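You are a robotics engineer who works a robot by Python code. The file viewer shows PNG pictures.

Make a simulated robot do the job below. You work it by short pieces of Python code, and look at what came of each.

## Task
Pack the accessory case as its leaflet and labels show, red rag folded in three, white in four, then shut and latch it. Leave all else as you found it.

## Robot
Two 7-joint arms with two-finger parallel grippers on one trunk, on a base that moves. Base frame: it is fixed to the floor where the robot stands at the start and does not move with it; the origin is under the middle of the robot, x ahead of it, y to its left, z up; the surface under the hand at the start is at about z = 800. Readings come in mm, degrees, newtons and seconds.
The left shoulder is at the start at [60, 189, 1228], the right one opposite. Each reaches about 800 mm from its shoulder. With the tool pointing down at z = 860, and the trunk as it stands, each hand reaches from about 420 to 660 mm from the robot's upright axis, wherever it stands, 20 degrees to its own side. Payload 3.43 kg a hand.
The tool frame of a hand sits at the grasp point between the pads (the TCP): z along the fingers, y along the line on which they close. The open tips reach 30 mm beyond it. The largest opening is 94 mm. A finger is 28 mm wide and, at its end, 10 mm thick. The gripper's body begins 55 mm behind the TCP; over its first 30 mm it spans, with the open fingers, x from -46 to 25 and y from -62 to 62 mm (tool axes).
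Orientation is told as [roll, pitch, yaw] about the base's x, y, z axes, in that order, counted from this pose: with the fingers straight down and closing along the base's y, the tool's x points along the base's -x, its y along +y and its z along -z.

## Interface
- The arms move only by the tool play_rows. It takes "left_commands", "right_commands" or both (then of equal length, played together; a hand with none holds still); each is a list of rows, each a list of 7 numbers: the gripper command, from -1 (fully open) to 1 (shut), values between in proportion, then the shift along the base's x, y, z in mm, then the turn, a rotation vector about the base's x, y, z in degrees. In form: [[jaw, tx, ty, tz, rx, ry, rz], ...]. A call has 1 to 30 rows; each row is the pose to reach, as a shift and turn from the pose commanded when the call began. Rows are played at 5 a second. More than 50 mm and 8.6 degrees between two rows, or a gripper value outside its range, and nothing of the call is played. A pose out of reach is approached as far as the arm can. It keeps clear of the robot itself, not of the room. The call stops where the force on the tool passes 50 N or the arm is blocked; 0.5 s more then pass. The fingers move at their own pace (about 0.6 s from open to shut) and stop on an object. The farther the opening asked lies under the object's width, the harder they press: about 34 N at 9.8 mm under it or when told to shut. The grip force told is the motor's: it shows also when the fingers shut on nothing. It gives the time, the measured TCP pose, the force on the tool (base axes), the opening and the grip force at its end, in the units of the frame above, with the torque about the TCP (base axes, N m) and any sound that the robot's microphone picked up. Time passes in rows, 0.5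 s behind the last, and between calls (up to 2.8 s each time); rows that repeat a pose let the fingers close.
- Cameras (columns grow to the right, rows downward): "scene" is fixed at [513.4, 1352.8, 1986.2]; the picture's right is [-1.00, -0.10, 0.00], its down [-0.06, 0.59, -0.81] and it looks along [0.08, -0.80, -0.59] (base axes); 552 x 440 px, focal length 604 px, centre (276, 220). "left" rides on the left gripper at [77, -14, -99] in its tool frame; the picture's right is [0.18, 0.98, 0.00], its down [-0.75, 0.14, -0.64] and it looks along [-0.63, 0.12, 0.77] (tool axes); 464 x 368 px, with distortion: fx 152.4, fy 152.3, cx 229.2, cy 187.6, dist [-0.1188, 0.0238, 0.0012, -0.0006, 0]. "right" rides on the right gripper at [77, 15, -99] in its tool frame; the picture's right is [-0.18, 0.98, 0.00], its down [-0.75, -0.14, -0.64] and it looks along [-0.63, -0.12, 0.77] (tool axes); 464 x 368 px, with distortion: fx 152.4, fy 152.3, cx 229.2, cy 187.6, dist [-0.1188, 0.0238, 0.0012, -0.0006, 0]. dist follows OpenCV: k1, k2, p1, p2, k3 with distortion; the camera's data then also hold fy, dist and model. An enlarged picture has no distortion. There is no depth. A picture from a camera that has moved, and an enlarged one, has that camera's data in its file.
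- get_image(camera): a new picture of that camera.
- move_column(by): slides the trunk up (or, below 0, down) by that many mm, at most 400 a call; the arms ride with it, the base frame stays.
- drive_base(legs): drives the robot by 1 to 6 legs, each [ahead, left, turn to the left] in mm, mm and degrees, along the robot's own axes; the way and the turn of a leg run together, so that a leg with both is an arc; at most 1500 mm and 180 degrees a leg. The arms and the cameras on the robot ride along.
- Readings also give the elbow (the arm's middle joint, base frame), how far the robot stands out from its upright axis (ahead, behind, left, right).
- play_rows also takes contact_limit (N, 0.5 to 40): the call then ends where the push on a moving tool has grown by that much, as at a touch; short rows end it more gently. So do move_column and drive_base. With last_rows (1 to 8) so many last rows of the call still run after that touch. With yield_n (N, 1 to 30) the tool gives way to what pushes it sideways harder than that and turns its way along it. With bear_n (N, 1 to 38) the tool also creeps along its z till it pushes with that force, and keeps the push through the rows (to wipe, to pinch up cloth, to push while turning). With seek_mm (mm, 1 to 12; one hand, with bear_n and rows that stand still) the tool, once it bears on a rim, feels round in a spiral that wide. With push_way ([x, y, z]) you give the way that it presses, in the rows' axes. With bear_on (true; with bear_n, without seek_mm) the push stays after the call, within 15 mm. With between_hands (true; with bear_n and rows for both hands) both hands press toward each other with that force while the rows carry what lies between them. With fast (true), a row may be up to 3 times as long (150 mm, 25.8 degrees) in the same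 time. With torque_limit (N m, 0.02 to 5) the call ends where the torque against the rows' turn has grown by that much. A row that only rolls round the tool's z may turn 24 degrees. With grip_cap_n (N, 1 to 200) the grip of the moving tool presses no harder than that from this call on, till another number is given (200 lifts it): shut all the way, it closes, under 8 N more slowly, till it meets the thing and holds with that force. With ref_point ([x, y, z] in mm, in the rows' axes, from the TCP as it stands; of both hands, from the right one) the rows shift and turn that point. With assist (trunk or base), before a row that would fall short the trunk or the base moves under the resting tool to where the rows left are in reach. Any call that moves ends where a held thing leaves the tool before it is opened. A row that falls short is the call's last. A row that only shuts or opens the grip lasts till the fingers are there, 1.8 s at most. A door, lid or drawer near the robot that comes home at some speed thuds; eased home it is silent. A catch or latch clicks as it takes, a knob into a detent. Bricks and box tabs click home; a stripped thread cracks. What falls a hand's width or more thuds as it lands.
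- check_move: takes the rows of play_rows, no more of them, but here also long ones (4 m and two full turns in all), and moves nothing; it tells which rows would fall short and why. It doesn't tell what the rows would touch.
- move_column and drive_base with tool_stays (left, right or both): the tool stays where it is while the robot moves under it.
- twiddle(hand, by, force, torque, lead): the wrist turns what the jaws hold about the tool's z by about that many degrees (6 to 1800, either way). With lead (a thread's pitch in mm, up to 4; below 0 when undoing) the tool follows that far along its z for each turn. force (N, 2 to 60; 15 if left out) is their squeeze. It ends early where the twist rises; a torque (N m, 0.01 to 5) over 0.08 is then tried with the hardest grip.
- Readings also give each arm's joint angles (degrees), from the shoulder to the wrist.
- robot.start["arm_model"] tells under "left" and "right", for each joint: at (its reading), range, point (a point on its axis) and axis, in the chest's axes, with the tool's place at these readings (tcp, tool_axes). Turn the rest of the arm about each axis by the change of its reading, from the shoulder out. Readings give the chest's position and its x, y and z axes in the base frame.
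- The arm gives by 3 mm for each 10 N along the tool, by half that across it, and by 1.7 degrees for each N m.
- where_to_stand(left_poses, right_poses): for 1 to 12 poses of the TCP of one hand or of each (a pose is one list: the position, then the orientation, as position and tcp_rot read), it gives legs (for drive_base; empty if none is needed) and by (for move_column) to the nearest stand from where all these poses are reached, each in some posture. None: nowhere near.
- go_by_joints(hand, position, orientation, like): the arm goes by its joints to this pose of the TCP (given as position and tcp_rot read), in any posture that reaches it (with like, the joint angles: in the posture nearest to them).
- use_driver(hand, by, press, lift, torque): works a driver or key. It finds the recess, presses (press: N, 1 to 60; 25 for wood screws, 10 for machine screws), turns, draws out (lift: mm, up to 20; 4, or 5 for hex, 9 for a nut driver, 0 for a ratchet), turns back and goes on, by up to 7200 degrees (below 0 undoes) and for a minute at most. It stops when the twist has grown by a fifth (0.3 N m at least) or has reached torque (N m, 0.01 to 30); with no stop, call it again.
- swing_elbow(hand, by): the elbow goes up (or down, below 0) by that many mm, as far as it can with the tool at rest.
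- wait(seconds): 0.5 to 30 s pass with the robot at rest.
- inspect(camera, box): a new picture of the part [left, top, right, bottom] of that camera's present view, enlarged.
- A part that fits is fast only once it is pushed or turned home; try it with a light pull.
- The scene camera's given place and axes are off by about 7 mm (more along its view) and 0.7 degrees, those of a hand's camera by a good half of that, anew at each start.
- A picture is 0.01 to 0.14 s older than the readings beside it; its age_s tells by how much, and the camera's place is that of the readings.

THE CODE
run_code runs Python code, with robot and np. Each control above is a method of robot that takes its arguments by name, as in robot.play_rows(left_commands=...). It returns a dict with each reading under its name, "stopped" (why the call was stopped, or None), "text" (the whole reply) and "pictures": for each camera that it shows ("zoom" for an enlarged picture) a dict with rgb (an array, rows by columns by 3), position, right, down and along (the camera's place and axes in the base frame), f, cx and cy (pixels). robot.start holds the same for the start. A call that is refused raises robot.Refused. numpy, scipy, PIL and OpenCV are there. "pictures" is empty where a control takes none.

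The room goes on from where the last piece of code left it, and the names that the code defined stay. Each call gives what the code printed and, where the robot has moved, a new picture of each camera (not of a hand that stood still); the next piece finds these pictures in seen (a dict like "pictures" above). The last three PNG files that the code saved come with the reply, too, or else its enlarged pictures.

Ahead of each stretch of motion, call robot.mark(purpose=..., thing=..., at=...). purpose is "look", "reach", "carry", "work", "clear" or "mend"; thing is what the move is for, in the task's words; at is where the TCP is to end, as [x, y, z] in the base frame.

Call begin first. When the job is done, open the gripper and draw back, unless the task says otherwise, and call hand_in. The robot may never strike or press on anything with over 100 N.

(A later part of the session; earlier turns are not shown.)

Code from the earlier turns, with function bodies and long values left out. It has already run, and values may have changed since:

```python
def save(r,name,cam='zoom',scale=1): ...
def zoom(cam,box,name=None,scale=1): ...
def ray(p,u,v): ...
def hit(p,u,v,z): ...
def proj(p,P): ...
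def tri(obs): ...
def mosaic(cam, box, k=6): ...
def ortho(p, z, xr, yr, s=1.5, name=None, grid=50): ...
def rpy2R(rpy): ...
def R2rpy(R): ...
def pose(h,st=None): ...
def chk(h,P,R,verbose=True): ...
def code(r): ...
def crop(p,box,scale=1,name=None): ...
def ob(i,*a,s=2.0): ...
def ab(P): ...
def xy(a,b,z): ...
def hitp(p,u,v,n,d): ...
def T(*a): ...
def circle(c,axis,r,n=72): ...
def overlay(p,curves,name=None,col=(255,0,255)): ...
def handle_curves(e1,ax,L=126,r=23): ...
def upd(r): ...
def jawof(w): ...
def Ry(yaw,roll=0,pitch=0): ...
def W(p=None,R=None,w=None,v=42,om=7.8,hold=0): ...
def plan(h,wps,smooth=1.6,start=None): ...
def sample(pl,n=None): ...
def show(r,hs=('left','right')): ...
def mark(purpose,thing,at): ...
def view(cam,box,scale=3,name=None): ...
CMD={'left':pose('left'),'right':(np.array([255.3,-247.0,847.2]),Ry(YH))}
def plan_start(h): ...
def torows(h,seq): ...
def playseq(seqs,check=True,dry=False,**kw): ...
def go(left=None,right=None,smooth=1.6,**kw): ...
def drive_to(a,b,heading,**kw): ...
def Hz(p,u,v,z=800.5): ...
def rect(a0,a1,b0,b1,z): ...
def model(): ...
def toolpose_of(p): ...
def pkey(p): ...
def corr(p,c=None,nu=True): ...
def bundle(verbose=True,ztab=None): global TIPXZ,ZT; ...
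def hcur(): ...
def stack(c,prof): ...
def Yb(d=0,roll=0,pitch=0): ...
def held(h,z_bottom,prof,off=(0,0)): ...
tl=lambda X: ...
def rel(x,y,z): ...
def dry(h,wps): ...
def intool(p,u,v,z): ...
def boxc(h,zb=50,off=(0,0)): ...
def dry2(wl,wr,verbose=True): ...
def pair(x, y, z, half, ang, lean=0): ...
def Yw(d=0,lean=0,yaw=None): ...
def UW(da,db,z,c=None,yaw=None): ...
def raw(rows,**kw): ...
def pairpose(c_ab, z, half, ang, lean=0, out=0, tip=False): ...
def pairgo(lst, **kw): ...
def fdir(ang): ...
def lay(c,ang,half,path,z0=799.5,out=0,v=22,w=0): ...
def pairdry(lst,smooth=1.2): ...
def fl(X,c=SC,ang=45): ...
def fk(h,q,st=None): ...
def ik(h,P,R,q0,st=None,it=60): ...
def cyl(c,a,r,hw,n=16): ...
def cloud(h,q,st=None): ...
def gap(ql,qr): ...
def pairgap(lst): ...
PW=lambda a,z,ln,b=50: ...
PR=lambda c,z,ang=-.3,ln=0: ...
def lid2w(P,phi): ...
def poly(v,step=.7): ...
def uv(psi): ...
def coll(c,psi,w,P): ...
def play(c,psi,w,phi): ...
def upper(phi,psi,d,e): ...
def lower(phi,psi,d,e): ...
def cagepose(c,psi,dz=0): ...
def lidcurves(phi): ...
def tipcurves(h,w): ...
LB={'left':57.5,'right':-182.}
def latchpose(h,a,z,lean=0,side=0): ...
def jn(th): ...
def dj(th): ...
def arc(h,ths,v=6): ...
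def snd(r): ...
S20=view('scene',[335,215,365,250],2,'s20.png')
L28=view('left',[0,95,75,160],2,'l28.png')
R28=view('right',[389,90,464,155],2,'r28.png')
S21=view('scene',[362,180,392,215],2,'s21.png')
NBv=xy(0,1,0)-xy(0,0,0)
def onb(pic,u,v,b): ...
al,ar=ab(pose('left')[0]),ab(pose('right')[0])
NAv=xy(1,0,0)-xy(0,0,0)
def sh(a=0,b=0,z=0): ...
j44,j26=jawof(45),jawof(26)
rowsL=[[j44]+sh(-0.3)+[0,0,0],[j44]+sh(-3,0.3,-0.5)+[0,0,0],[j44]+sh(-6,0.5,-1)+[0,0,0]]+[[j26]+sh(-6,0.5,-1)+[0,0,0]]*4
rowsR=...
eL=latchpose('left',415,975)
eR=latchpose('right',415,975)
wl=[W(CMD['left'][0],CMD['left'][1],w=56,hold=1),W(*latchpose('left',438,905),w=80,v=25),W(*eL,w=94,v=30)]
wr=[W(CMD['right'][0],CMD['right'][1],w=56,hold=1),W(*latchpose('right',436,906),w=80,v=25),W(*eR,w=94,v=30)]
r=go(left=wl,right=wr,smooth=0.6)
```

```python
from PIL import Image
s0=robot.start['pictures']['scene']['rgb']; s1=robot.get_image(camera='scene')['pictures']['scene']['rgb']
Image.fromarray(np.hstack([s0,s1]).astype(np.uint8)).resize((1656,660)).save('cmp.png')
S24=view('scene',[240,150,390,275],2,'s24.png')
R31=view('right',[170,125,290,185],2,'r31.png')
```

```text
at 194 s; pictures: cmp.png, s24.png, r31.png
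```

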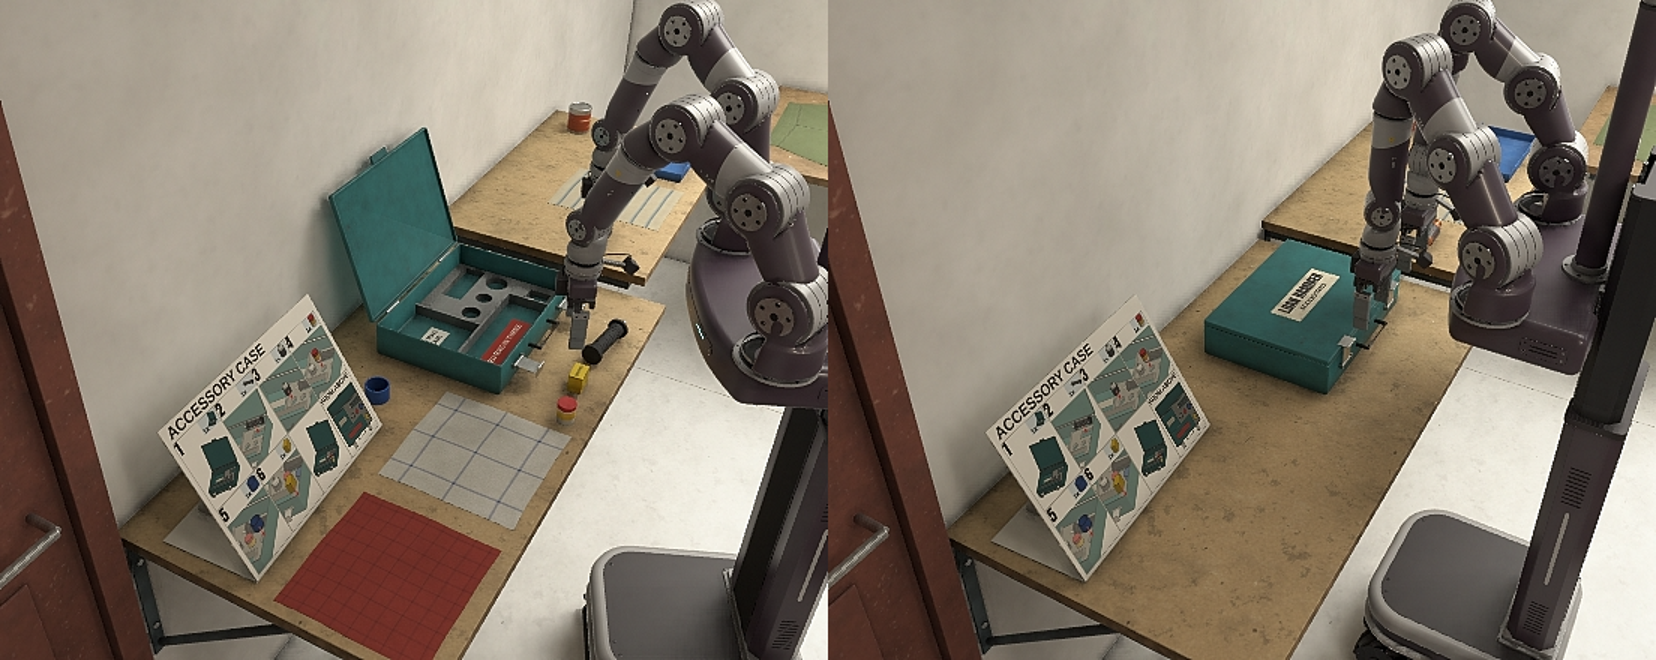

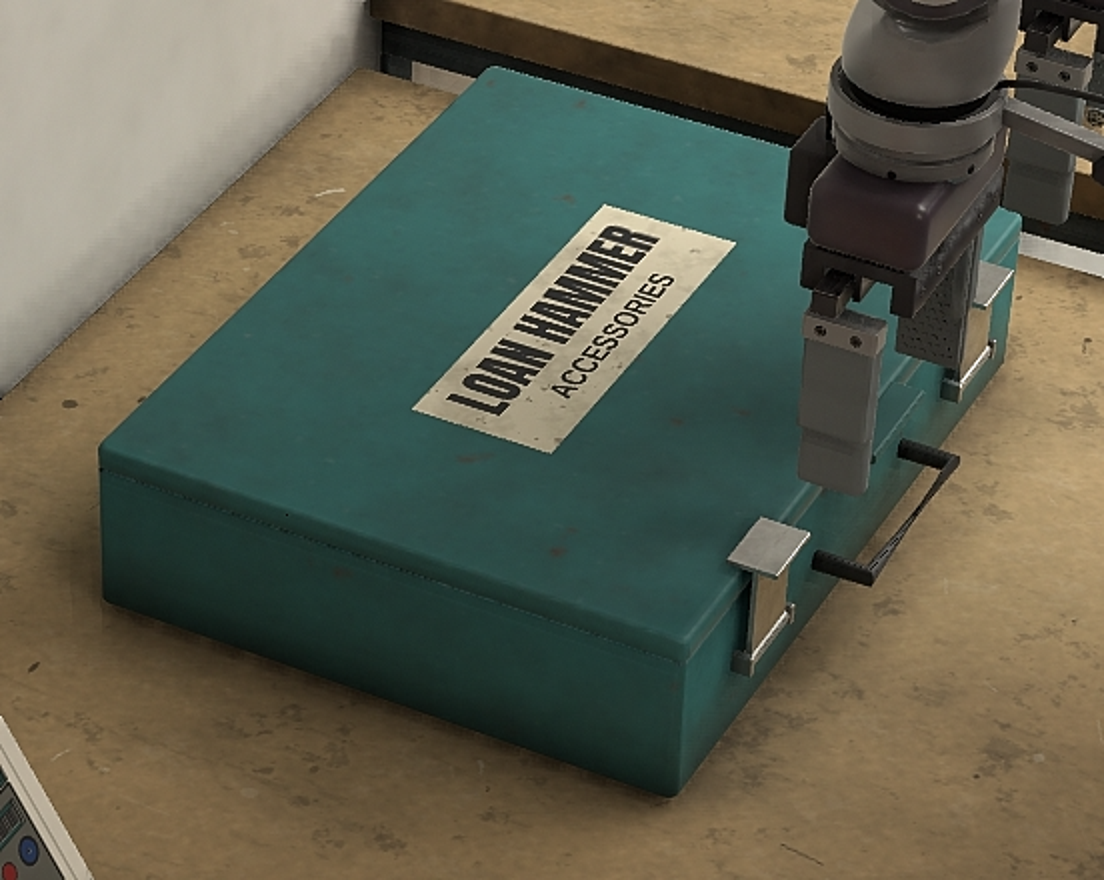

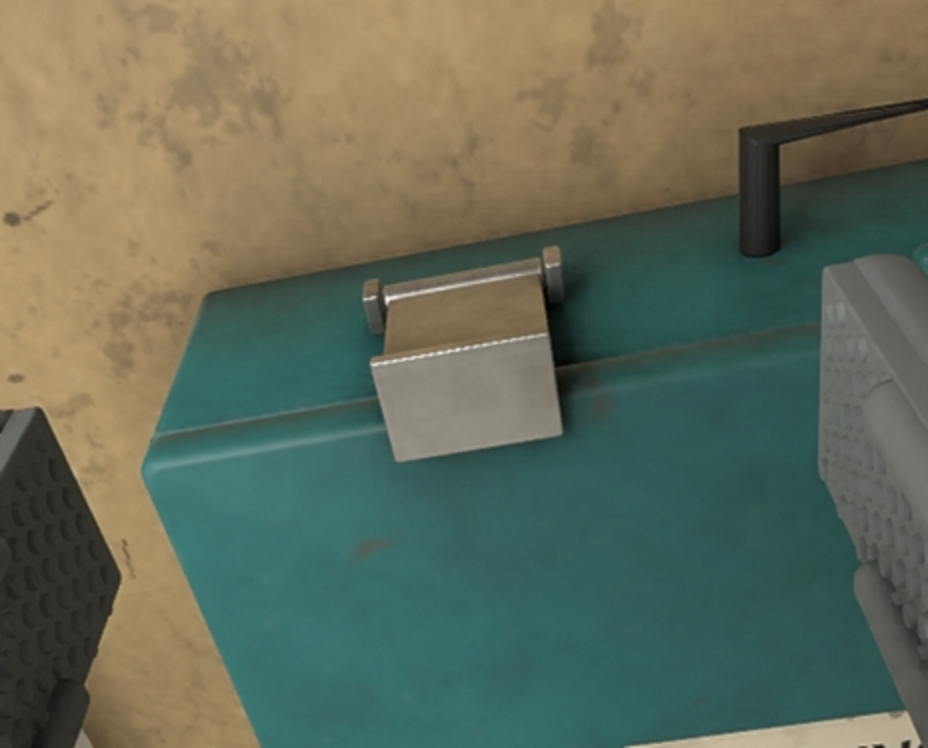

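Request:
hand_in()

```text
Handed in.
```

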